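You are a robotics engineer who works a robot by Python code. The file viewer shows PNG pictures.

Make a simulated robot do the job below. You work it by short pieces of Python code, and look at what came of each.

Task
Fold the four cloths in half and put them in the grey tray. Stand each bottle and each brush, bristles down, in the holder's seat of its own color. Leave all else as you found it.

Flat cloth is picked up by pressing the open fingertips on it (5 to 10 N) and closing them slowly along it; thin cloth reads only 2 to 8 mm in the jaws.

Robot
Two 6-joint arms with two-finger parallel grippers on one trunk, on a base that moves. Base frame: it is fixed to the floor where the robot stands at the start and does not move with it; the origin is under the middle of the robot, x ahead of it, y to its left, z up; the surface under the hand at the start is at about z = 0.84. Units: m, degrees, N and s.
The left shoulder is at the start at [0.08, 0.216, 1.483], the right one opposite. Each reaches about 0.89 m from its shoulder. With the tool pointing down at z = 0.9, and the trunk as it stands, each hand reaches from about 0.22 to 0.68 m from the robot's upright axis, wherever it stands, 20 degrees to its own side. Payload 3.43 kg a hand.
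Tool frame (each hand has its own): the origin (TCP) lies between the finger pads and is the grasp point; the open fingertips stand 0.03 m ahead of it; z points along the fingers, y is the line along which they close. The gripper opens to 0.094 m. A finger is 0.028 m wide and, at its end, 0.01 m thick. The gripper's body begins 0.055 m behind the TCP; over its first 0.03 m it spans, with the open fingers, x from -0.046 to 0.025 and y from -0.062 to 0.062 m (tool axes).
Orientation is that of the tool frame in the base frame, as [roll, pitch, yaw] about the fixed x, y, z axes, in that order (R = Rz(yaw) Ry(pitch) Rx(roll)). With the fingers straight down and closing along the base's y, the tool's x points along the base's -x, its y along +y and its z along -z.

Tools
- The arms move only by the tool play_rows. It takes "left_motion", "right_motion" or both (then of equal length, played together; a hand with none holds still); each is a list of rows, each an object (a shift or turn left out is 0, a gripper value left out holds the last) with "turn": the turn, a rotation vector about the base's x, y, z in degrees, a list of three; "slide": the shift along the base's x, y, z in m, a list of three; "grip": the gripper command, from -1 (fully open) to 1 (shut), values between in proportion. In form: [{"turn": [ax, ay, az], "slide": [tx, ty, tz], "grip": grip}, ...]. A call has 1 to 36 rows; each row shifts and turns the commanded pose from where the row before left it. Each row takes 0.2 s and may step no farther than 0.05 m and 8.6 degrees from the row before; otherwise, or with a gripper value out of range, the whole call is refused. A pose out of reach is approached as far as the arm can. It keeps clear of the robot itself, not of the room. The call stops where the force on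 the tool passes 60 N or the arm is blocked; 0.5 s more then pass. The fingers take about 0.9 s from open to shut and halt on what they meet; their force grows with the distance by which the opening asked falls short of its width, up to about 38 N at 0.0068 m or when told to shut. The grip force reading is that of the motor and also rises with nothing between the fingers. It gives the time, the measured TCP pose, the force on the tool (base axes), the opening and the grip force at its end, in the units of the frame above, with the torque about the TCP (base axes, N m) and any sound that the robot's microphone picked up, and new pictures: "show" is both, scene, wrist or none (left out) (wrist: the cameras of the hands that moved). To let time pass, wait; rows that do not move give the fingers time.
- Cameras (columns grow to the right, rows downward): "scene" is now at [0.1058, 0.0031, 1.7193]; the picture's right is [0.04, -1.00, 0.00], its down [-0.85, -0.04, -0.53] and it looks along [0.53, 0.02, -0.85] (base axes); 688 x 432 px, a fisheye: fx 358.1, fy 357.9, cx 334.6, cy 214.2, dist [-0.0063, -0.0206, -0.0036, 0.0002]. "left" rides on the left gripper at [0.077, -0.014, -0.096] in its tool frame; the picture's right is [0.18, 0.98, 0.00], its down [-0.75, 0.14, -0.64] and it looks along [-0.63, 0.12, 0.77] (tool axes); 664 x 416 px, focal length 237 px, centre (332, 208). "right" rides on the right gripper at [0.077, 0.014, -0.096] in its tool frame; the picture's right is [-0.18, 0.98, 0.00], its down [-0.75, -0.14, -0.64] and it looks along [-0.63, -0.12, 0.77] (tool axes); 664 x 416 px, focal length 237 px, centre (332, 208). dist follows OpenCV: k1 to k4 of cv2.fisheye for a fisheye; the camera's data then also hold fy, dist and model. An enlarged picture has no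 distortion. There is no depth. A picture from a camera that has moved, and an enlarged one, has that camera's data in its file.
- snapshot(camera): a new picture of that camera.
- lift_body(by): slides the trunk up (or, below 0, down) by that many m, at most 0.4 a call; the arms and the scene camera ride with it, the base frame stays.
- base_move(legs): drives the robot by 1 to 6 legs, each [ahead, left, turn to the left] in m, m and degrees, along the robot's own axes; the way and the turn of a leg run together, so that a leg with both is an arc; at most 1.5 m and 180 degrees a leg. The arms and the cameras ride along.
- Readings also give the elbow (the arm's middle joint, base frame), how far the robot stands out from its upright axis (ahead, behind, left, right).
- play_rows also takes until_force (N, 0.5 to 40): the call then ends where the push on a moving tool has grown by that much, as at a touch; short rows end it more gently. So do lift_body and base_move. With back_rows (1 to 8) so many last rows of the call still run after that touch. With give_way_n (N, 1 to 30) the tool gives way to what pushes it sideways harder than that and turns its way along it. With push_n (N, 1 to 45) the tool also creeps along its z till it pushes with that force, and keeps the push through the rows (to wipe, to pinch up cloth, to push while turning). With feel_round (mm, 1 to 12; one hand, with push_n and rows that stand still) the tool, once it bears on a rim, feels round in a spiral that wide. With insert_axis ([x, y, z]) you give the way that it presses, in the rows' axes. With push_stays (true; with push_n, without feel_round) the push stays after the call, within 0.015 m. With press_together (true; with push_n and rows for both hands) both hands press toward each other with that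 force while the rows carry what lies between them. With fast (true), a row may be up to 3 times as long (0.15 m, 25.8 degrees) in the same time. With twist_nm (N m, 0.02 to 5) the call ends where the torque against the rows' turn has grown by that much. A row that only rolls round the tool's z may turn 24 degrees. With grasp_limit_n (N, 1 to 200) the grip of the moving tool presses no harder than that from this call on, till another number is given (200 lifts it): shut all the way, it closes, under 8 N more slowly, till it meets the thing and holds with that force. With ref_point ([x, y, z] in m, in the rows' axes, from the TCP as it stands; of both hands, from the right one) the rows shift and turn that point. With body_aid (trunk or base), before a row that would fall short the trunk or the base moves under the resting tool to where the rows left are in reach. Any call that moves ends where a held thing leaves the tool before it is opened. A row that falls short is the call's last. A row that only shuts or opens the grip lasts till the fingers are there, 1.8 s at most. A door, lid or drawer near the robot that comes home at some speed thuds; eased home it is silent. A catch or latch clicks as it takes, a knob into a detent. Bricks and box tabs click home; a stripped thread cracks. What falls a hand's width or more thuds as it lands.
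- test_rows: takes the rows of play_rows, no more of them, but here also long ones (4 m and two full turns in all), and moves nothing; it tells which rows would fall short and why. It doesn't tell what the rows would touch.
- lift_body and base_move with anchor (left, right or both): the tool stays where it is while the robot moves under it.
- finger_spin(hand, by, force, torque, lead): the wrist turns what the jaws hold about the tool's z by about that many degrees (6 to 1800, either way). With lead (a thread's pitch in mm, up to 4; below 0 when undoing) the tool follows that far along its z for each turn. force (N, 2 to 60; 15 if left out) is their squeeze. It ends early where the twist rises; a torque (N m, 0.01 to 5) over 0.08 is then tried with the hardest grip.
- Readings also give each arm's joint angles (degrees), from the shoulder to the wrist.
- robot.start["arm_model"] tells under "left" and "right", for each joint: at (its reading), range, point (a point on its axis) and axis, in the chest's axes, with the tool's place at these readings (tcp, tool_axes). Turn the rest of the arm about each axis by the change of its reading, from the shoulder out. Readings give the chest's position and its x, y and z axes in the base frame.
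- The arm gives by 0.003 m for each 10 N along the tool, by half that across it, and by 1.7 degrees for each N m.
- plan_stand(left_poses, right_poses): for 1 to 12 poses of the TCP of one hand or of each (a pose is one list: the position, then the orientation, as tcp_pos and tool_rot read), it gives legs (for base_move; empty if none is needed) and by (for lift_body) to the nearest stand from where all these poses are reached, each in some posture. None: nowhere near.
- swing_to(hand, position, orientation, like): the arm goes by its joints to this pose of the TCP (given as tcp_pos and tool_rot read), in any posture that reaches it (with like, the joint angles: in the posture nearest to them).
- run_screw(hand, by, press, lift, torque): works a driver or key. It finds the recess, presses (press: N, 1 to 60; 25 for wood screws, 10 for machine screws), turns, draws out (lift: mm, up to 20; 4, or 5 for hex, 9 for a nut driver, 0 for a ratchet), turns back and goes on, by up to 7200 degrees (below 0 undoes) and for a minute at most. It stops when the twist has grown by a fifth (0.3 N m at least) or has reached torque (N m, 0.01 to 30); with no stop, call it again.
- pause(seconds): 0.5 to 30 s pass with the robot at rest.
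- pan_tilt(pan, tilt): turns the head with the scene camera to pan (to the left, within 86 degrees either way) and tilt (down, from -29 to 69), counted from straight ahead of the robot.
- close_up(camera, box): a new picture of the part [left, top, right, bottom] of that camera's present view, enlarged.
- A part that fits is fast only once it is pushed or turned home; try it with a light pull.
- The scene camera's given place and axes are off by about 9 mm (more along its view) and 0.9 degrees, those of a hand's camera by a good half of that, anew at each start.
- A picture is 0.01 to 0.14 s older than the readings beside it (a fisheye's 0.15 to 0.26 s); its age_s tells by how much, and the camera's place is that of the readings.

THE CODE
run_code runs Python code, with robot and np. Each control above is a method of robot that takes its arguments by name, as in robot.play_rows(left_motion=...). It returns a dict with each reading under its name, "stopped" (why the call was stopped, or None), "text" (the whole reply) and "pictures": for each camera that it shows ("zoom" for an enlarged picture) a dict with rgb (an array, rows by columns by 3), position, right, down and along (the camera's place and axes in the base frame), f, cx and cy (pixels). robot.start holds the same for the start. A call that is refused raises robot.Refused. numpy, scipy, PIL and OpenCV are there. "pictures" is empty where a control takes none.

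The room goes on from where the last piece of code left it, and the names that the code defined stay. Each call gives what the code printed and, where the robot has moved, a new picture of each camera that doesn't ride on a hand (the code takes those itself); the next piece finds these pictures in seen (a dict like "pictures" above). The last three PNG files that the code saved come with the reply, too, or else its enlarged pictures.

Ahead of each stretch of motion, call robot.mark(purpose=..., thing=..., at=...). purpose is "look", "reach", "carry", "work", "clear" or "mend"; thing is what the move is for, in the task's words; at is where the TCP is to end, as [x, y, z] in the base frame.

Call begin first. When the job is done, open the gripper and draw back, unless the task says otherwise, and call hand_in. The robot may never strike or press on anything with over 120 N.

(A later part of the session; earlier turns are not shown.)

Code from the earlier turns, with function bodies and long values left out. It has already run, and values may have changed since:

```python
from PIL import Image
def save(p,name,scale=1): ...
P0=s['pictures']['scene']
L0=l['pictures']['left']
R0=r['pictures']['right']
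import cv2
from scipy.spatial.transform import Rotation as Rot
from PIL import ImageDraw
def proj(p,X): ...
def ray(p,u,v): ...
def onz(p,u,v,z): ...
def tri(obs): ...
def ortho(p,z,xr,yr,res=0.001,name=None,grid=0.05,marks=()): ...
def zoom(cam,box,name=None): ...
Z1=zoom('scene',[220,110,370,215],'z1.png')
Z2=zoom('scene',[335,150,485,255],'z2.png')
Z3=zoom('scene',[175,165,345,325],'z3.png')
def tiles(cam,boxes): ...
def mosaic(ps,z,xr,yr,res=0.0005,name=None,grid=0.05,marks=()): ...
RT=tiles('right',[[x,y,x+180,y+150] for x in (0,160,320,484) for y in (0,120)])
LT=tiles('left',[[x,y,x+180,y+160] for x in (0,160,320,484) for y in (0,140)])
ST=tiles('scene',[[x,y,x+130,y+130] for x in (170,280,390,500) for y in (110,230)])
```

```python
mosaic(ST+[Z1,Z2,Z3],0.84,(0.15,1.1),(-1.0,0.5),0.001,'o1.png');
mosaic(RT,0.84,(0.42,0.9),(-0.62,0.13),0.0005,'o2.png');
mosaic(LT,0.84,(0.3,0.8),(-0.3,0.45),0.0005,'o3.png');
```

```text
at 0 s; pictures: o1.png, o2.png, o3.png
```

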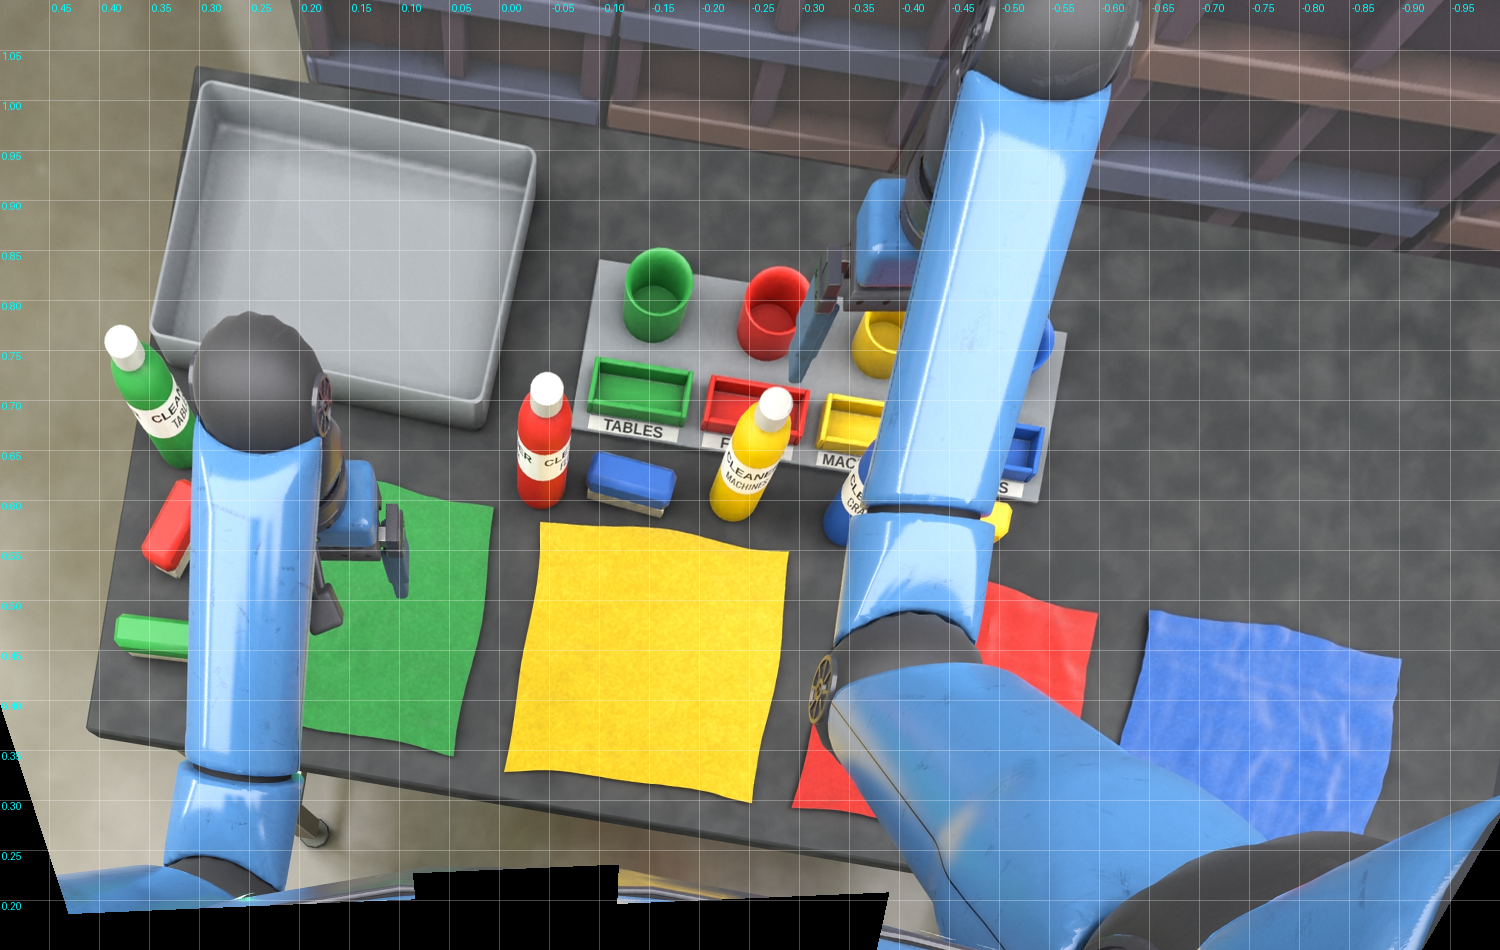

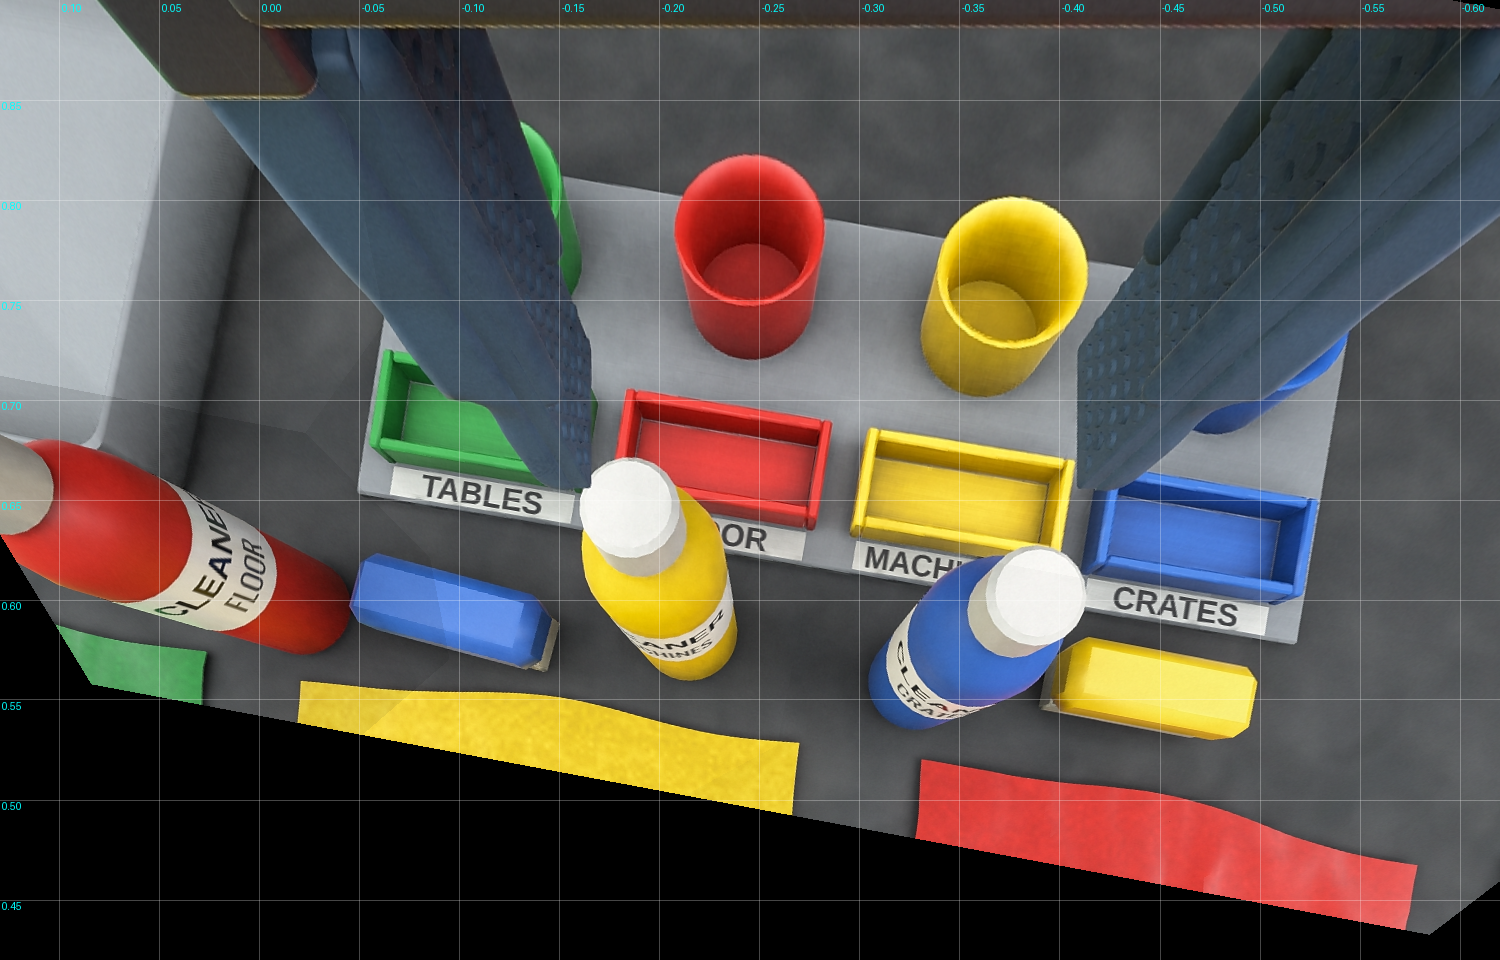

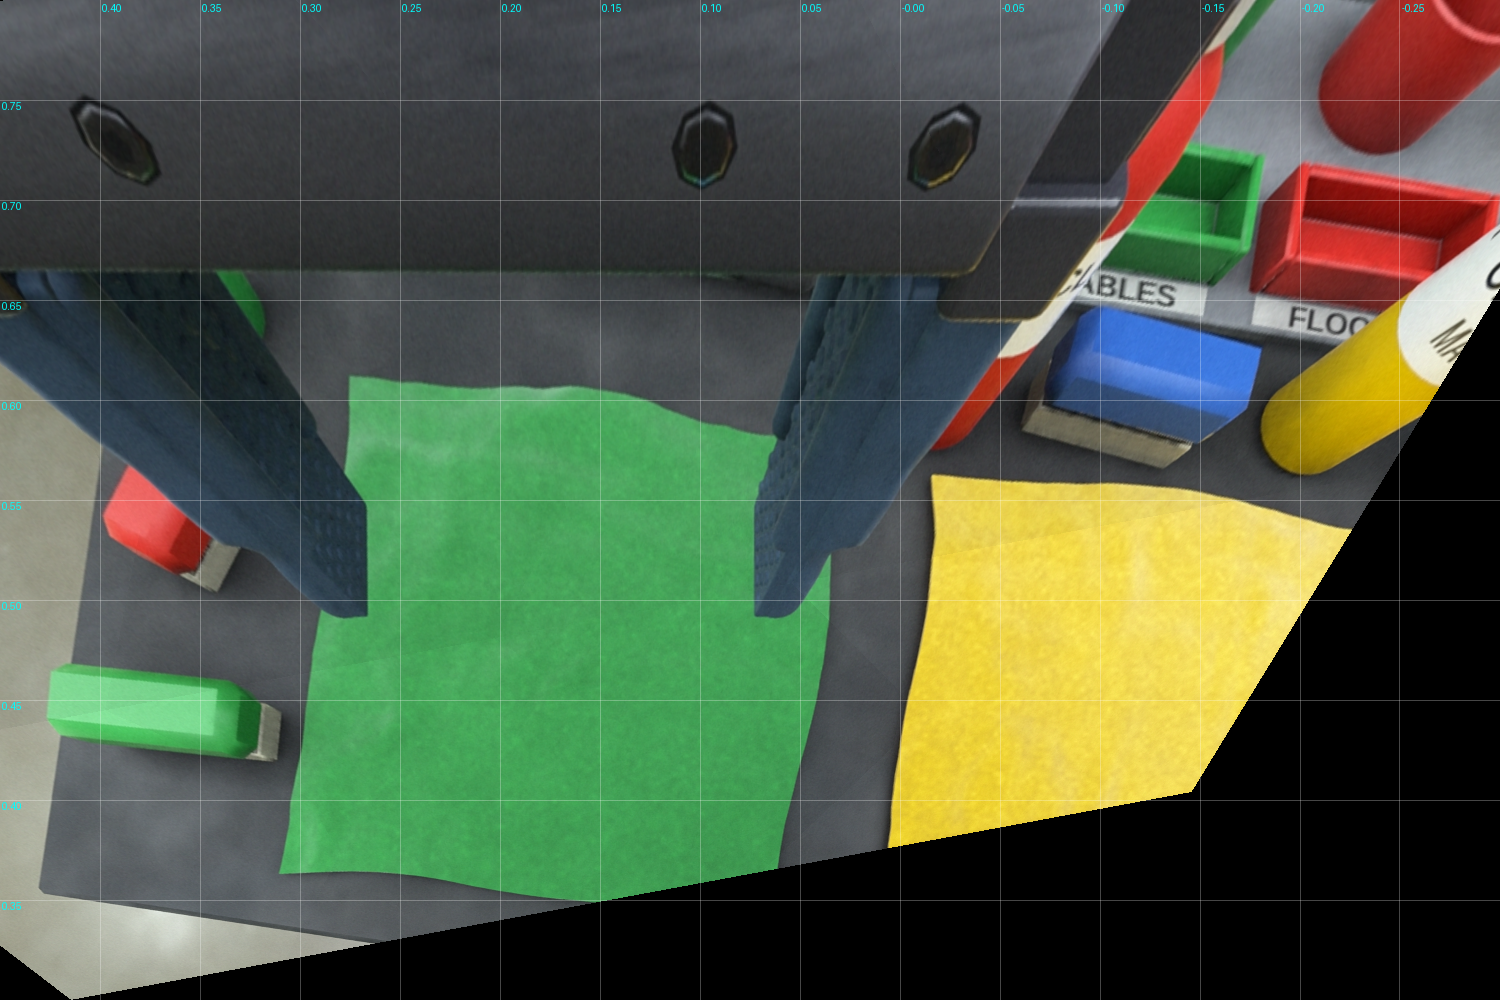

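```python
from scipy.optimize import least_squares
def o2w(c,r,xr,yr,res,z=0.84): return np.array([xr[1]-r*res,yr[1]-c*res,z])
S_=lambda c,r:o2w(c,r,(0.15,1.1),(-1.0,0.5),0.001)
R_=lambda c,r:o2w(c,r,(0.42,0.9),(-0.62,0.13),0.0005)
L_=lambda c,r:o2w(c,r,(0.3,0.8),(-0.3,0.45),0.0005)
CORR={'scene':np.zeros(6),'left':np.zeros(6),'right':np.zeros(6)}
def corr(p,cam,c=None):
    c=CORR[cam] if c is None else c
    M=np.stack([p['right'],p['down'],p['along']],1)
    M2=M@Rot.from_rotvec(c[:3]).as_matrix()
    q=dict(p); q['position']=np.array(p['position'])+M@c[3:]; q['right'],q['down'],q['along']=M2.T
    return q
def pin(p):
    q={k:v for k,v in p.items() if k not in('model','dist','fy','rgb')}; q['f']=1000.;q['cx']=0.;q['cy']=0.; return q
OBS=[] # (name,cam,pinhole pic,uv)
def addo(name,cam,p,X): q=pin(p); OBS.append((name,cam,q,proj(q,X)))
for n,s,r,l in [('t_gFR',(494,507),(207,652),None),('t_yFL',(541,522),(301,681),(932,475)),('t_yFR',(789,552),(799,743),None),('t_rFR',(1098,613),(1417,865),None),
   ('hNL',(572,427),(358,492),None),('hNR',(1038,502),(1297,643),None),('t_tabNL',(87,729),None,(39,888)),('ycap',(776,403),(629,508),None),
   ('rseatFL',(712,376),(630,392),(1304,165)),('gseatFL',(597,358),(387,352),None),('labTR',(675,444),(572,522),(1205,316)),('bseatFR',(1044,425),(1315,500),None)]:
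    if s: addo(n,'scene',P0,S_(*s))
    if r: addo(n,'right',R0,R_(*r))
    if l: addo(n,'left',L0,L_(*l))
ZT=[0.84,0.004]
def bundle(verbose=True):
    names=sorted({o[0] for o in OBS}); idx={n:i for i,n in enumerate(names)}
    X0=[]
    for n in names:
        ob=[(o[2],*o[3]) for o in OBS if o[0]==n]
        X0.append(tri(ob)[0] if len(ob)>1 else onz(*ob[0],0.84))
    cams=['scene','left','right']
    sig={'scene':np.r_[[np.radians(0.6)]*3,0.005,0.005,0.008],'left':np.r_[[np.radians(0.35)]*3,0.003,0.003,0.004]}; sig['right']=sig['left']
    def f(v):
        cs={c:v[6*i:6*i+6] for i,c in enumerate(cams)}; zt=v[18]; X=v[19:].reshape(-1,3); r=[]
        for n,c,p,uv in OBS:
            q=corr(p,c,cs[c]); Xn=X[idx[n]]; d=ray(q,*uv); e=Xn-q['position']; e=e-d*(e@d)
            r+=list(e/0.001)
        for n in names:
            if n.startswith('t_'): r.append((X[idx[n]][2]-zt-0.001)/0.001)
        for c in cams: r+=list(cs[c]/sig[c])
        r.append((zt-ZT[0])/ZT[1])
        return np.array(r)
    s=least_squares(f,np.r_[np.zeros(18),0.84,np.ravel(X0)],loss='soft_l1',x_scale=0.01)
    for i,c in enumerate(cams): CORR[c]=s.x[6*i:6*i+6]
    PT={n:s.x[19:].reshape(-1,3)[idx[n]] for n in names}
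    if verbose:
        for c in cams: print(c,np.degrees(CORR[c][:3]).round(2),(CORR[c][3:]*1000).round(1))
        print('zt',s.x[18],'rms',np.sqrt(np.mean(s.fun[:3*len(OBS)]**2)))
    return PT
PT=bundle()
for n in PT: print(n,PT[n].round(4))
# kinematics
AM=robot.start['arm_model']
def fk(h,q):
    m=AM[h]; T=np.eye(4); pts=[]
    for i in range(7):
        a=np.array(m['axis'][i]); p=np.array(m['point'][i]); pts.append(T[:3,:3]@p+T[:3,3])
        if np.linalg.norm(a)<0.5: continue
        R=Rot.from_rotvec(a/np.linalg.norm(a)*np.radians(q[i]-m['at'][i])).as_matrix()
        E=np.eye(4);E[:3,:3]=R;E[:3,3]=p-R@p; T=T@E
    return T[:3,:3]@np.array(m['tcp'])+T[:3,3],T[:3,:3]@np.array(m['tool_axes']).T,np.array(pts)
def ik(h,pos,R,base=(0,0,0),cz=1.4824,q0=None):
    m=AM[h]; B=Rot.from_euler('z',base[2],degrees=True).as_matrix()
    pl=B.T@(np.array(pos)-[base[0],base[1],cz]); Rl=B.T@R
    ii=[0,1,3,4,5,6]; lo=np.array([m['range'][i][0] for i in ii]);hi=np.array([m['range'][i][1] for i in ii])
    q0=np.array(m['at'] if q0 is None else q0,float)
    def full(v): q=np.zeros(7);q[ii]=v;return q
    def f(v):
        p,Rr,_=fk(h,full(v)); return np.r_[(p-pl)*1000,Rot.from_matrix(Rr@Rl.T).as_rotvec()*200]
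    s=least_squares(f,np.clip(q0[ii],lo+.01,hi-.01),bounds=(lo,hi))
    q=full(s.x); pts=fk(h,q)[2]@B.T+[base[0],base[1],cz]
    return q,np.linalg.norm(s.fun),pts
RD=np.diag([-1.,1,-1])
def Rz(a): return Rot.from_euler('z',a,degrees=True).as_matrix()
def Ry(a): return Rot.from_euler('y',a,degrees=True).as_matrix()
def ori(head,spin=0,tilt=0): return Rz(head)@Ry(-tilt)@Rz(spin)@RD
np.set_printoptions(suppress=True,precision=4,linewidth=160)
for dz in (0,-0.08,-0.12,-0.16):
    print('dz',dz)
    for (x,z,t) in [(0.435,0.87,0),(0.435,0.92,0),(0.45,1.07,20),(0.45,1.07,30),(0.85,1.0,40),(0.85,1.0,50),(0.80,0.95,35),(0.70,0.88,15),(0.70,0.88,25)]:
        q,e,pts=ik('left',[x,0.1,z],ori(0,-90,t),cz=1.4824+dz); print((x,z,t),q.round(0),round(e,1),pts[3].round(2))
```

```text
scene [-0.41 -0.85  0.14] [-3.6  5.6 -4.8]
left [ 0.05 -0.07  0.25] [-2.9  0.6 -3.6]
right [-0.01  0.04 -0.06] [1.6 0.4 4.5]
zt 0.8395490512117159 rms 0.27593797417369065
bseatFR [ 0.6431 -0.5059  0.8614]
gseatFL [ 0.7112 -0.0757  0.8597]
hNL [ 0.6535 -0.0529  0.8448]
hNR [ 0.5811 -0.5137  0.841 ]
labTR [ 0.6393 -0.1561  0.8419]
rseatFL [ 0.695  -0.1879  0.8567]
t_gFR [0.5766 0.0241 0.8407]
t_rFR [ 0.4718 -0.5737  0.8406]
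t_tabNL [0.3556 0.4316 0.8405]
t_yFL [ 0.5622 -0.022   0.8402]
t_yFR [ 0.5318 -0.2686  0.8407]
ycap [ 0.5858 -0.2132  0.9815]
dz 0
(0.435, 0.87, 0) [-18.   3.   0.  85.  -0. -88. -72.] 0.0 [0.13 0.2  1.12]
(0.435, 0.92, 0) [-18.   3.   0.  94.  -0. -97. -72.] 0.0 [0.13 0.2  1.12]
(0.45, 1.07, 20) [ -21.   -0.    0.  123.   -7. -104.  -72.] 0.0 [0.11 0.2  1.12]
(0.45, 1.07, 30) [-23.  -6.   0. 126. -11. -93. -70.] 0.0 [0.08 0.22 1.12]
(0.85, 1.0, 40) [-10.  57.   0.  12. -12. -26. -72.] 39.2 [0.4  0.16 1.31]
(0.85, 1.0, 50) [-10.  54.   0.  12. -24. -17. -61.] 31.2 [0.39 0.16 1.3 ]
(0.8, 0.95, 35) [-11.  53.   0.  12. -11. -28. -71.] 27.7 [0.39 0.16 1.29]
(0.7, 0.88, 15) [-11.  49.   0.  12.  -4. -44. -76.] 18.8 [0.37 0.16 1.27]
(0.7, 0.88, 25) [-12.  47.   0.  12.  -9. -35. -72.] 2.7 [0.36 0.15 1.26]
dz -0.08
(0.435, 0.87, 0) [ -18.    3.    0.  100.   -0. -102.  -72.] 0.0 [0.13 0.2  1.04]
(0.435, 0.92, 0) [ -18.    4.    0.  107.   -0. -111.  -72.] 0.0 [0.14 0.2  1.04]
(0.45, 1.07, 20) [ -21.    5.    0.  132.   -8. -115.  -74.] 12.6 [0.14 0.19 1.04]
(0.45, 1.07, 30) [ -23.    2.    0.  135.  -12. -108.  -73.] 0.0 [0.12 0.2  1.04]
(0.85, 1.0, 40) [-10.  63.   0.  12. -11. -35. -73.] 8.8 [0.41 0.16 1.27]
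(0.85, 1.0, 50) [-11.  55.   0.  24. -16. -31. -69.] 0.0 [0.39 0.16 1.23]
(0.8, 0.95, 35) [-11.  51.   0.  29.  -9. -47. -75.] 0.0 [0.38 0.16 1.21]
(0.7, 0.88, 15) [-12.  42.   0.  41.  -3. -68. -78.] 0.0 [0.34 0.16 1.16]
(0.7, 0.88, 25) [-12.  34.   0.  53.  -6. -62. -76.] 0.0 [0.31 0.17 1.12]
dz -0.12
(0.435, 0.87, 0) [ -18.    4.    0.  106.   -0. -110.  -72.] 0.0 [0.14 0.2  1.  ]
(0.435, 0.92, 0) [ -18.    5.    0.  113.   -0. -115.  -72.] 10.9 [0.14 0.19 1.  ]
(0.45, 1.07, 20) [ -21.    6.    0.  136.   -9. -115.  -75.] 33.3 [0.15 0.19 1.01]
(0.45, 1.07, 30) [ -23.    6.    0.  139.  -13. -115.  -75.] 4.4 [0.15 0.19 1.01]
(0.85, 1.0, 40) [-10.  61.   0.  24.  -9. -46. -76.] 0.0 [0.41 0.16 1.22]
(0.85, 1.0, 50) [-11.  51.   0.  39. -12. -42. -74.] 0.0 [0.38 0.16 1.17]
(0.8, 0.95, 35) [-11.  48.   0.  43.  -7. -57. -77.] 0.0 [0.37 0.16 1.15]
(0.7, 0.88, 15) [-12.  40.   0.  51.  -3. -77. -78.] 0.0 [0.34 0.16 1.11]
(0.7, 0.88, 25) [-12.  33.   0.  62.  -5. -70. -77.] 0.0 [0.3  0.17 1.08]
dz -0.16
(0.435, 0.87, 0) [ -18.    5.    0.  111.   -0. -115.  -72.] 5.3 [0.14 0.19 0.96]
(0.435, 0.92, 0) [ -18.    4.    0.  119.   -0. -115.  -72.] 33.1 [0.14 0.2  0.96]
(0.45, 1.07, 20) [ -22.    7.    0.  140.  -10. -115.  -76.] 53.8 [0.16 0.19 0.97]
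(0.45, 1.07, 30) [ -24.    8.    0.  142.  -14. -115.  -76.] 24.8 [0.16 0.18 0.97]
(0.85, 1.0, 40) [-10.  59.   0.  36.  -8. -56. -78.] 0.0 [0.4  0.16 1.17]
(0.85, 1.0, 50) [-11.  51.   0.  47. -11. -49. -76.] 0.0 [0.38 0.16 1.12]
(0.8, 0.95, 35) [-11.  48.   0.  50.  -7. -64. -78.] 0.0 [0.37 0.16 1.11]
(0.7, 0.88, 15) [-12.  40.   0.  59.  -3. -84. -79.] 0.0 [0.33 0.16 1.07]
(0.7, 0.88, 25) [-12.  33.   0.  69.  -5. -77. -78.] 0.0 [0.3  0.17 1.04]
at 0 s; pictures: none, as the robot has not moved
```

```python
cS=lambda p:corr(p,'scene'); cL=lambda p:corr(p,'left'); cR=lambda p:corr(p,'right')
TH=-9.2; U=Rz(TH)[:,0]; V=Rz(TH)[:,1]; EZ=np.array([0,0,1.])
def uv(X): return np.array([np.dot(X,U),np.dot(X,V),X[2]])
def W(u,v,z): return u*U+v*V+z*EZ
def fixS(c,r,z=0.84):
    q=pin(P0); return onz(cS(q),*proj(q,S_(c,r)),z)
def fixL(c,r,z=0.84):
    q=pin(L0); return onz(cL(q),*proj(q,L_(c,r)),z)
def fixR(c,r,z=0.84):
    q=pin(R0); return onz(cR(q),*proj(q,R_(c,r)),z)
for n,X in dict(gFL=fixL(349,376),gNL=fixL(279,873),gNR=fixS(454,756),gFR=fixS(494,507),yNL=fixS(504,772),yNR=fixS(752,803),yFL=fixS(541,522),yFR=fixS(789,552),
   tabFL=fixS(196,67),tabNL=fixS(87,729),tabN=fixS(900,872),gcap=fixS(121,341,0.9815),rcap=fixS(547,388,0.9815)).items(): print(n,X,uv(X))
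for z in (0.88,0.885,0.89):
    print(z,[uv(onz(cS(Z1),*p,z)).round(3) for p in [(82,428),(549,526),(630,253),(207,177)]])
print('foot',uv(onz(cS(Z1),545,560,0.84)), 'floor far', uv(onz(cS(Z1),420,253,0.843)))
def mosaicT(ps,z,ur,vr,res=0.0005,name=None,grid=0.05,marks=()):
    M=Rz(TH).T
    qs=[]
    for p in ps:
        q=dict(p)
        for k in('position','right','down','along'): q[k]=M@np.array(p[k])
        qs.append(q)
    return mosaic(qs,z,ur,vr,res,name,grid,marks)
mosaicT([cS(p) for p in ST+[Z1,Z2,Z3]],0.84,(0.2,1.05),(-0.95,0.55),0.001,'o1.png');
ZR=zoom('scene',[540,150,688,340],'z2.png')
```

```text
gFL [0.6138 0.2733 0.84  ] [0.5622 0.3679 0.84  ]
gNL [0.3627 0.31   0.84  ] [0.3084 0.364  0.84  ]
gNR [0.3296 0.0626 0.84  ] [0.3153 0.1145 0.84  ]
gFR [0.5774 0.024  0.84  ] [0.5662 0.116  0.84  ]
yNL [0.3137 0.0125 0.84  ] [0.3077 0.0625 0.84  ]
yNR [ 0.2835 -0.2346  0.84  ] [ 0.3173 -0.1863  0.84  ]
yFL [ 0.5625 -0.0229  0.84  ] [0.5589 0.0673 0.84  ]
yFR [ 0.5324 -0.2692  0.84  ] [ 0.5686 -0.1806  0.84  ]
tabFL [1.0151 0.3239 0.84  ] [0.9503 0.482  0.84  ]
tabNL [0.3559 0.432  0.84  ] [0.2822 0.4833 0.84  ]
tabN [ 0.2154 -0.3817  0.84  ] [ 0.2737 -0.3423  0.84  ]
gcap [0.6399 0.3355 0.9815] [0.578  0.4335 0.9815]
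rcap [ 0.5993 -0.0225  0.9815] [0.5952 0.0736 0.9815]
0.88 [array([0.656, 0.464, 0.88 ]), array([0.64 , 0.136, 0.88 ]), array([0.886, 0.126, 0.88 ]), array([0.9  , 0.455, 0.88 ])]
0.885 [array([0.652, 0.461, 0.885]), array([0.637, 0.136, 0.885]), array([0.881, 0.126, 0.885]), array([0.896, 0.453, 0.885])]
0.89 [array([0.649, 0.459, 0.89 ]), array([0.634, 0.135, 0.89 ]), array([0.877, 0.125, 0.89 ]), array([0.891, 0.45 , 0.89 ])]
foot [0.6389 0.1389 0.84  ] floor far [0.8898 0.2883 0.843 ]
at 0 s; pictures: o1.png, z2.png
```

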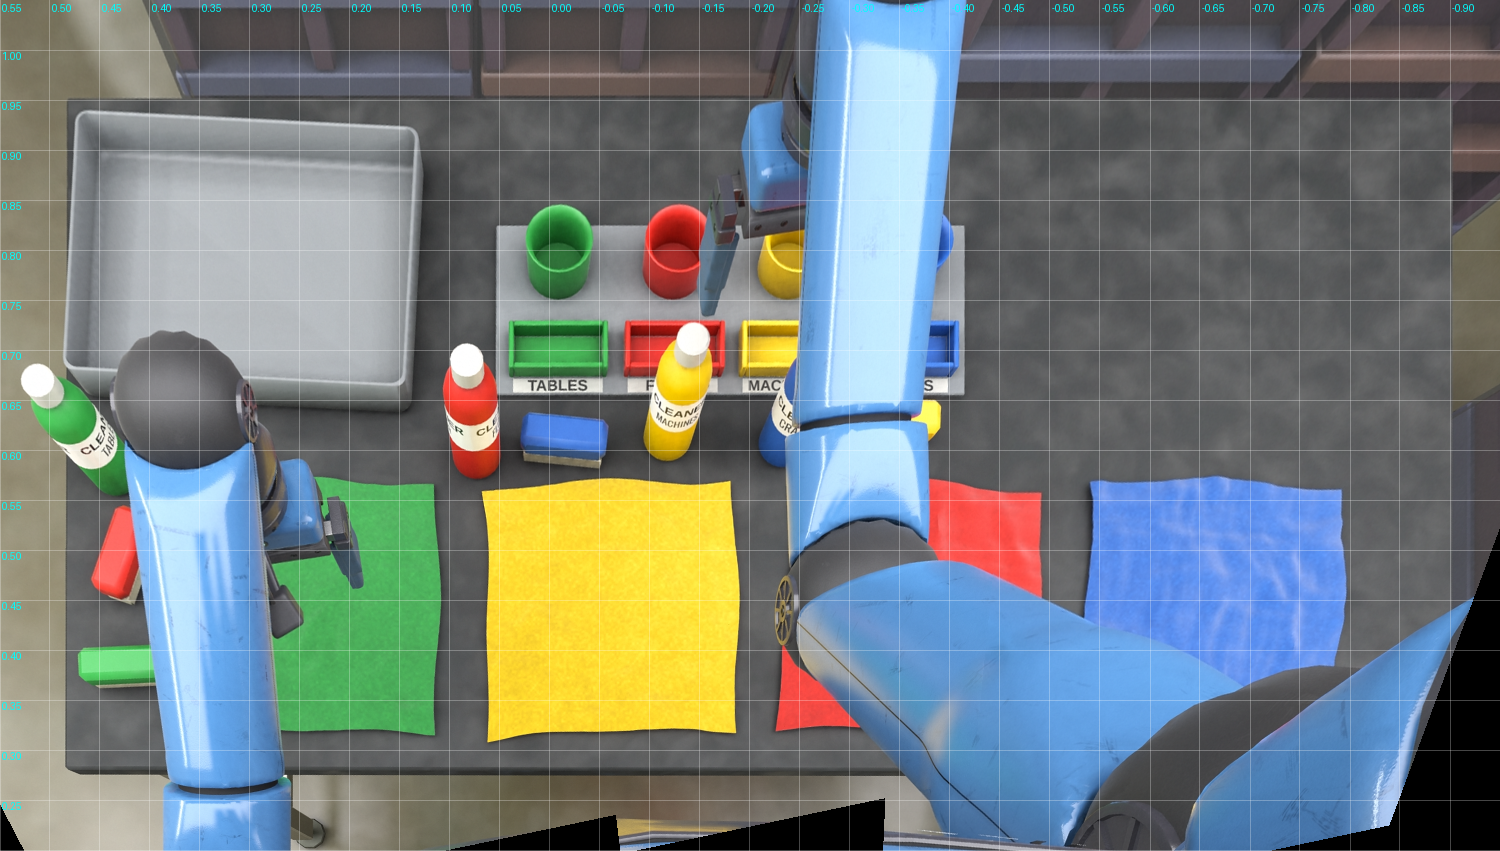

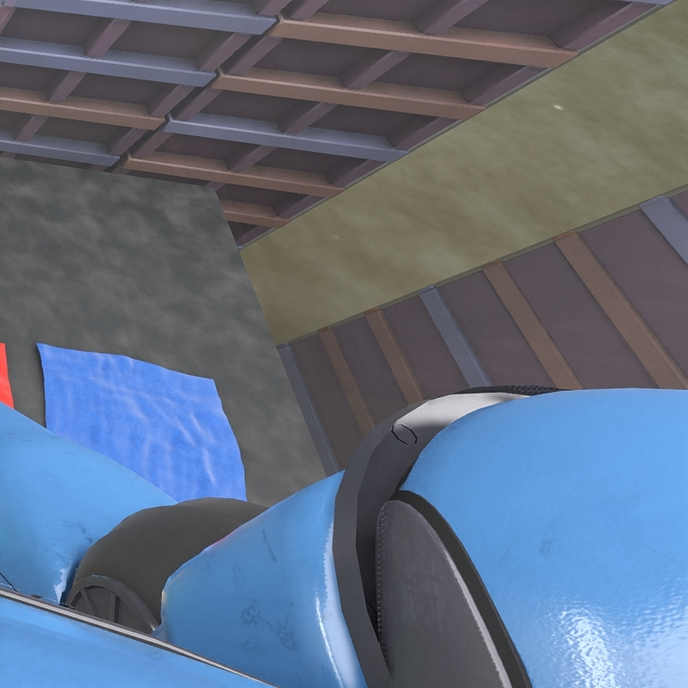

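```python
from scipy.interpolate import PchipInterpolator
from scipy.spatial.transform import RotationSpline, Slerp
ST8={'r':robot.start}
GRIP={'left':-1.0,'right':-1.0}
def upd(r,pr=True):
    ST8['r']=r
    if pr:
        print('stopped:',r['stopped'],'| t',r['clock'],'| base',r['robot x, y, heading'],'chest z',r['chest position'][2])
        for h in('left','right'):
            print(' ',h,'uvz',uv(np.array(r[h+'_tcp_pos'])),'rot',r[h+'_tool_rot'],'F',r[h+'_force'],'open',r[h+'_opening'],'gf',r[h+'_grip_force'],'q',r[h+'_joint angles'])
        ex=[l for l in r['text'].split('\n') if not l.startswith(('left_','right_','clock','trunk travel','robot x','stands out','chest','head pan'))]
        if ex: print('  >',ex)
    return r
def pose(h):
    r=ST8['r']; return np.array(r[h+'_tcp_pos']),Rot.from_euler('xyz',r[h+'_tool_rot'],degrees=True).as_matrix()
def base(): return np.array(ST8['r']['robot x, y, heading'])
def leg(frm,to):
    d=np.array(to[:2])-frm[:2]; th=to[2]-frm[2]; h=np.radians(th)/2
    b=Rz(frm[2]+th/2)[:2,:2].T@d/(np.sinc(h/np.pi))
    return [float(b[0]),float(b[1]),float(th)]
def drive(u,v,head,**kw):
    X=W(u,v,0); return upd(robot.base_move(legs=[leg(base(),[X[0],X[1],head])],**kw))
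def g_of(w): return float(np.clip(1-2*w/0.094,-1,1))
def mark(p,t,at): robot.mark(purpose=p,thing=t,at=[round(float(a),4) for a in at])
def make(ways,step=0.04,ang=7.0,n=None,ease=True):
    """ways: {hand:[(pos,R,grip or None),...]} same count per hand; smooth path from present pose"""
    Ps={};Rs={};Gs={}
    for h,w in ways.items():
        p0,R0_=pose(h); Ps[h]=np.array([p0]+[a[0] for a in w]); Rs[h]=Rot.from_matrix(np.array([R0_]+[a[1] for a in w]))
        g=[GRIP[h]]
        for a in w: g.append(g[-1] if len(a)<3 or a[2] is None else a[2])
        Gs[h]=np.array(g)
    cost=np.max([np.maximum(np.linalg.norm(np.diff(Ps[h],axis=0),axis=1)/step,np.degrees((Rs[h][1:]*Rs[h][:-1].inv()).magnitude())/ang) for h in ways],0)
    cost=np.maximum(cost,0.3); s=np.r_[0,np.cumsum(cost)]
    N=n or int(np.ceil(s[-1]))+(2 if ease else 0)
    while True:
        wgt=np.ones(N)
        if ease and N>=4: wgt[0]=0.45;wgt[1]=0.85;wgt[-1]=0.35;wgt[-2]=0.75
        t=np.r_[0,np.cumsum(wgt)]/wgt.sum()*s[-1]; t=np.clip(t,0,s[-1])
        out={};ok=True;tr={}
        for h in ways:
            P=PchipInterpolator(s,Ps[h])(t); R=Slerp(s,Rs[h])(t); G=np.interp(t,s,Gs[h])
            dP=np.diff(P,axis=0); dR=np.degrees((R[1:]*R[:-1].inv()).as_rotvec())
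            if np.linalg.norm(dP,axis=1).max()>0.0495 or np.linalg.norm(dR,axis=1).max()>8.5: ok=False
            out[h+'_motion']=[{'slide':dP[i].tolist(),'turn':dR[i].tolist(),'grip':float(G[i+1])} for i in range(N)]
            tr[h]=(P,R.as_matrix())
        if ok: break
        N+=1
    ST8['traj']=tr
    return out
def test(rows):
    r=robot.test_rows(**rows); print(len(next(iter(rows.values()))),'rows:',r['text'][:600]); return r
def play(rows,pr=True,**kw):
    r=robot.play_rows(**rows,**kw)
    for k,v in rows.items():
        for a in v:
            if 'grip' in a: GRIP[k[:-7]]=a['grip']
    return upd(r,pr)
mark('reach','green cloth',W(0.438,0.34,1.01))
r=drive(0.0,0.27,-10.5)
print(uv(np.r_[base()[:2],0]), r['stands out'])
```

```text
stopped: None | t 2.2 | base [0.0361, 0.2699, -10.1] chest z 1.4824
  left uvz [0.4331 0.4127 1.014 ] rot [179.8, 0.1, 169.7] F [-0.4, 2.1, -1.3] open 0.094 gf 0.1 q [-10.6, 3.1, 0.0, 111.0, -0.1, -114.1, 10.4]
  right uvz [ 0.5703 -0.0059  1.0662] rot [179.9, 0.0, 169.8] F [-0.8, -0.2, -0.3] open 0.094 gf 0.0 q [5.8, 26.9, 0.0, 87.2, 0.0, -114.1, -5.8]
[-0.0075  0.2722  0.    ] [0.62, 0.36, 0.37, 0.37]
at 2 s; pictures: scene
```

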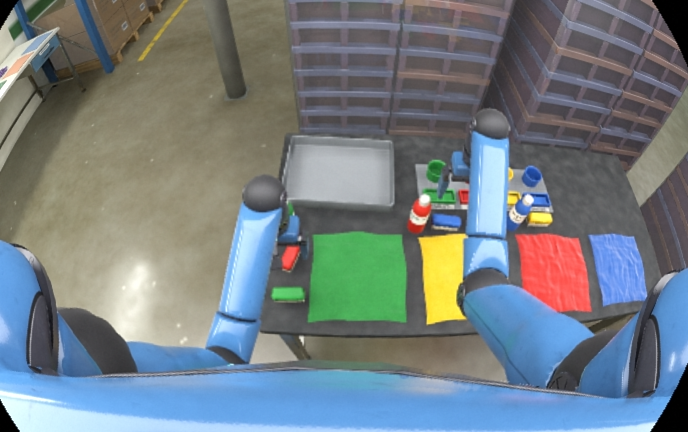

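```python
ST1=tiles('scene',[[x,y,x+130,y+130] for x in (255,360,460,555) for y in (115,215)])
LT1=tiles('left',[[x,y,x+180,y+160] for x in (160,320) for y in (0,140)])
RT1=tiles('right',[[x,y,x+180,y+150] for x in (0,160,320,484) for y in (0,120)])
mosaicT([cS(p) for p in ST1],0.84,(0.2,1.05),(-0.95,0.55),0.001,'o1.png');
mosaicT([cL(p) for p in LT1],0.84,(0.33,0.7),(0.25,0.6),0.0005,'o2.png');
mosaicT([cR(p) for p in RT1],0.84,(0.5,0.9),(-0.4,0.35),0.0005,'o3.png');
```

```text
at 2 s; pictures: o1.png, o2.png, o3.png
```

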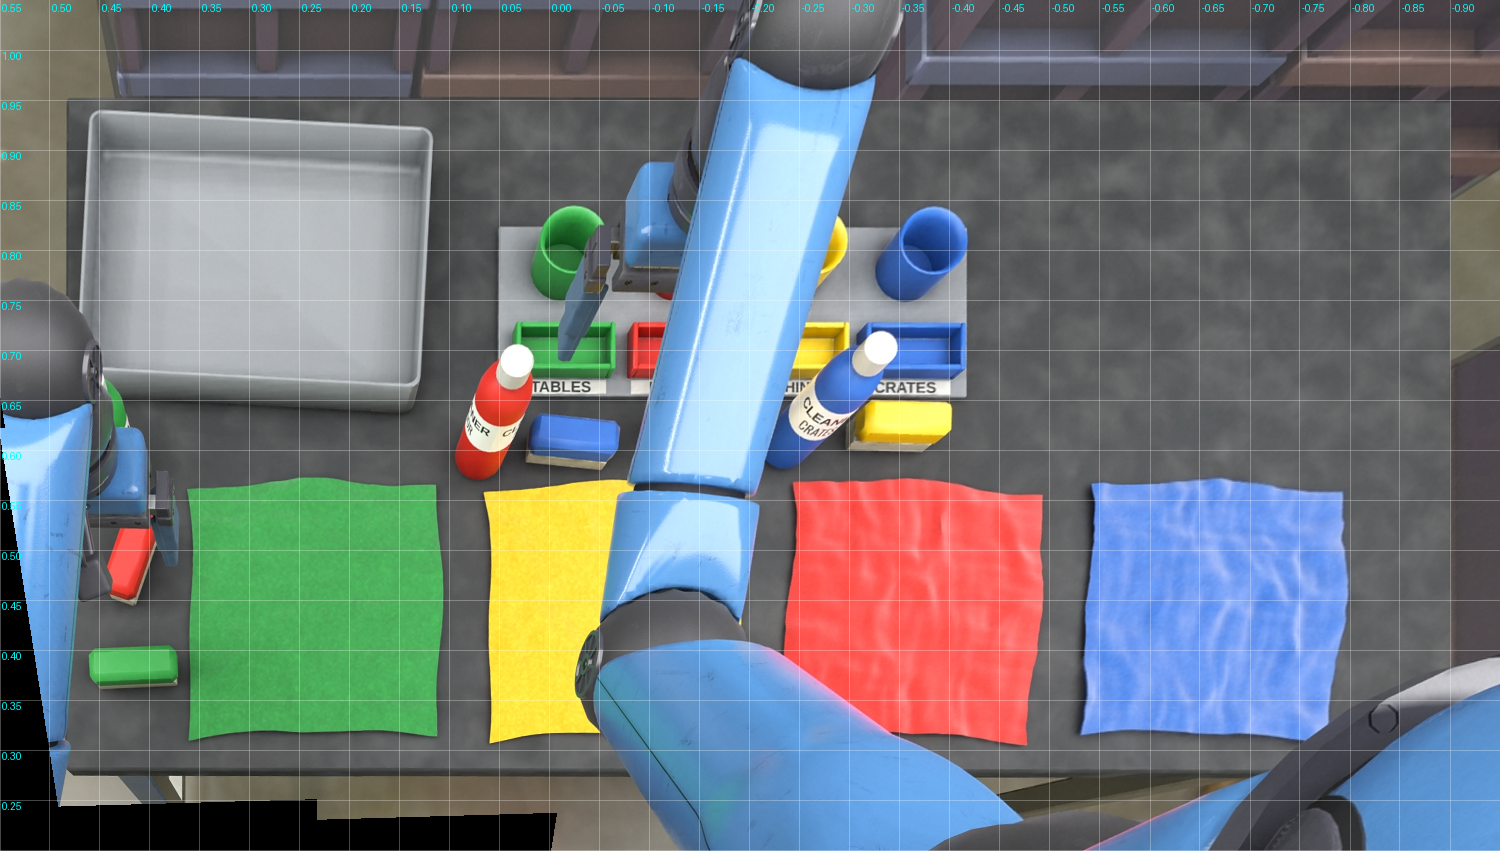

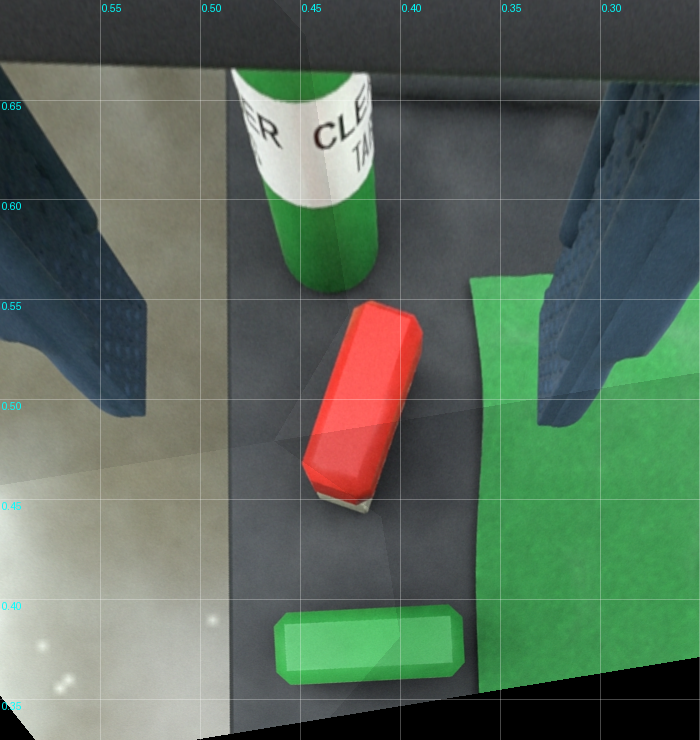

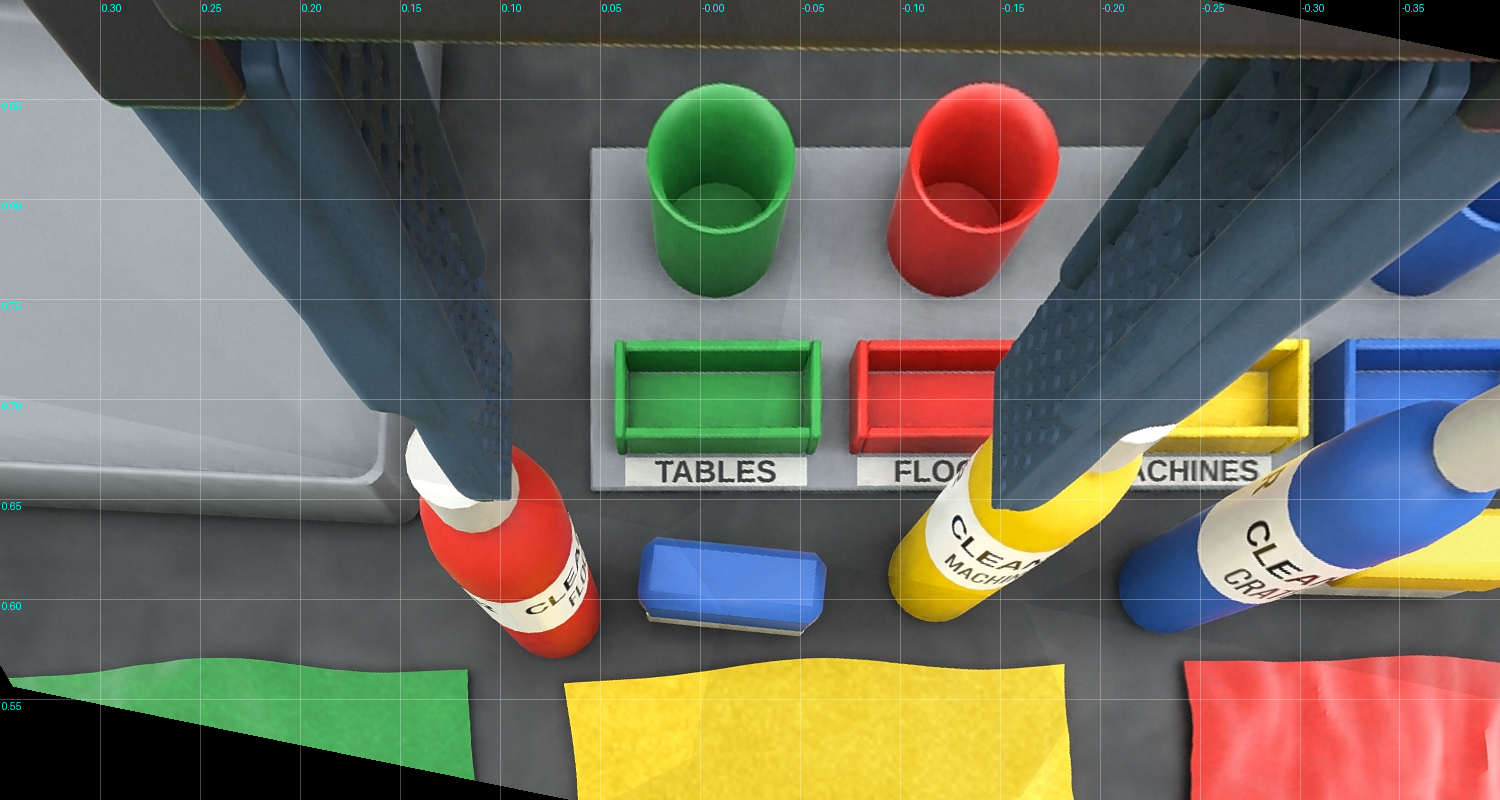

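```python
WP=0.05
gl=W(0.4395,0.333,1.005); gr=W(0.4405,0.137,1.005)
pl,Rl=pose('left'); pr_,Rr=pose('right')
rows=make({'left':[((pl+gl)/2+[0,0,0.0],ori(TH,-45),g_of(0.07)),(gl,ori(TH,-90),g_of(WP))],
           'right':[(W(0.485,0.06,1.045),ori(TH,45,5),g_of(0.07)),(gr,ori(TH,90),g_of(WP))]})
t=test(rows)
print(t.keys())
```

```text
16 rows: every row is in reach
dict_keys(['stopped', 'text', 'every row is in reach', 'pictures'])
at 2 s; pictures: scene
```

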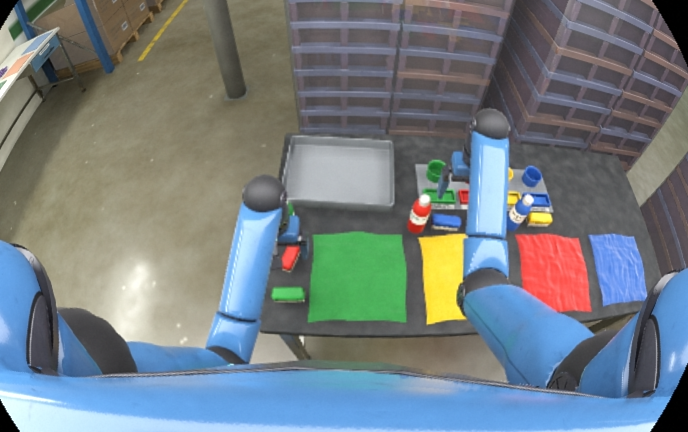

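```python
mark('reach','green cloth',W(0.4395,0.333,0.87))
r=play(rows,show='wrist')
LA=r['pictures']['left'];RA=r['pictures']['right']
r=upd(robot.lift_body(by=-0.09))
def snaps():
    a=robot.snapshot(camera='left')['pictures']['left'];b=robot.snapshot(camera='right')['pictures']['right']
    Image.fromarray(np.vstack([a['rgb'],b['rgb']])).resize((996,1248)).save('w.png'); return a,b
LB,RB=snaps()
a=mosaicT([cL(LA)],0.84,(0.25,0.65),(0.05,0.45),0.0006,'o2.png');b=mosaicT([cR(RA)],0.84,(0.25,0.65),(0.05,0.45),0.0006,'o3.png')
Image.fromarray(np.hstack([np.array(Image.open('o2.png')),np.array(Image.open('o3.png'))])).save('o1.png')
import os; os.remove('o2.png');os.remove('o3.png')
```

```text
stopped: None | t 5.9 | base [0.0361, 0.27, -10.1] chest z 1.4824
  left uvz [0.44   0.3349 1.0049] rot [-179.8, 0.0, 80.9] F [0.9, 1.5, 0.4] open 0.05 gf 0.1 q [-21.9, 7.4, 0.0, 104.1, 0.1, -111.8, -67.0]
  right uvz [0.4408 0.1396 1.0056] rot [-179.9, -0.2, -98.9] F [0.4, -2.6, -3.1] open 0.05 gf 0.0 q [-13.9, 5.3, 0.0, 107.0, -0.2, -112.2, -77.5]
  > ["left joints allow a turn about the tool's z of: [100.0, -240.0]", "right joints allow a turn about the tool's z of: [250.0, -90.0]"]
stopped: None | t 7.5 | base [0.0361, 0.27, -10.1] chest z 1.392
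  left uvz [0.4402 0.335  0.9156] rot [-179.8, 0.0, 80.9] F [-1.9, 2.8, 0.4] open 0.05 gf 0.0 q [-21.8, 7.5, 0.0, 104.2, 0.1, -111.9, -67.1]
  right uvz [0.4411 0.1395 0.916 ] rot [-179.9, -0.1, -99.0] F [1.0, -1.5, -0.4] open 0.05 gf 0.2 q [-13.8, 5.3, 0.0, 107.0, -0.2, -112.2, -77.4]
at 8 s; pictures: scene, w.png, o1.png
```

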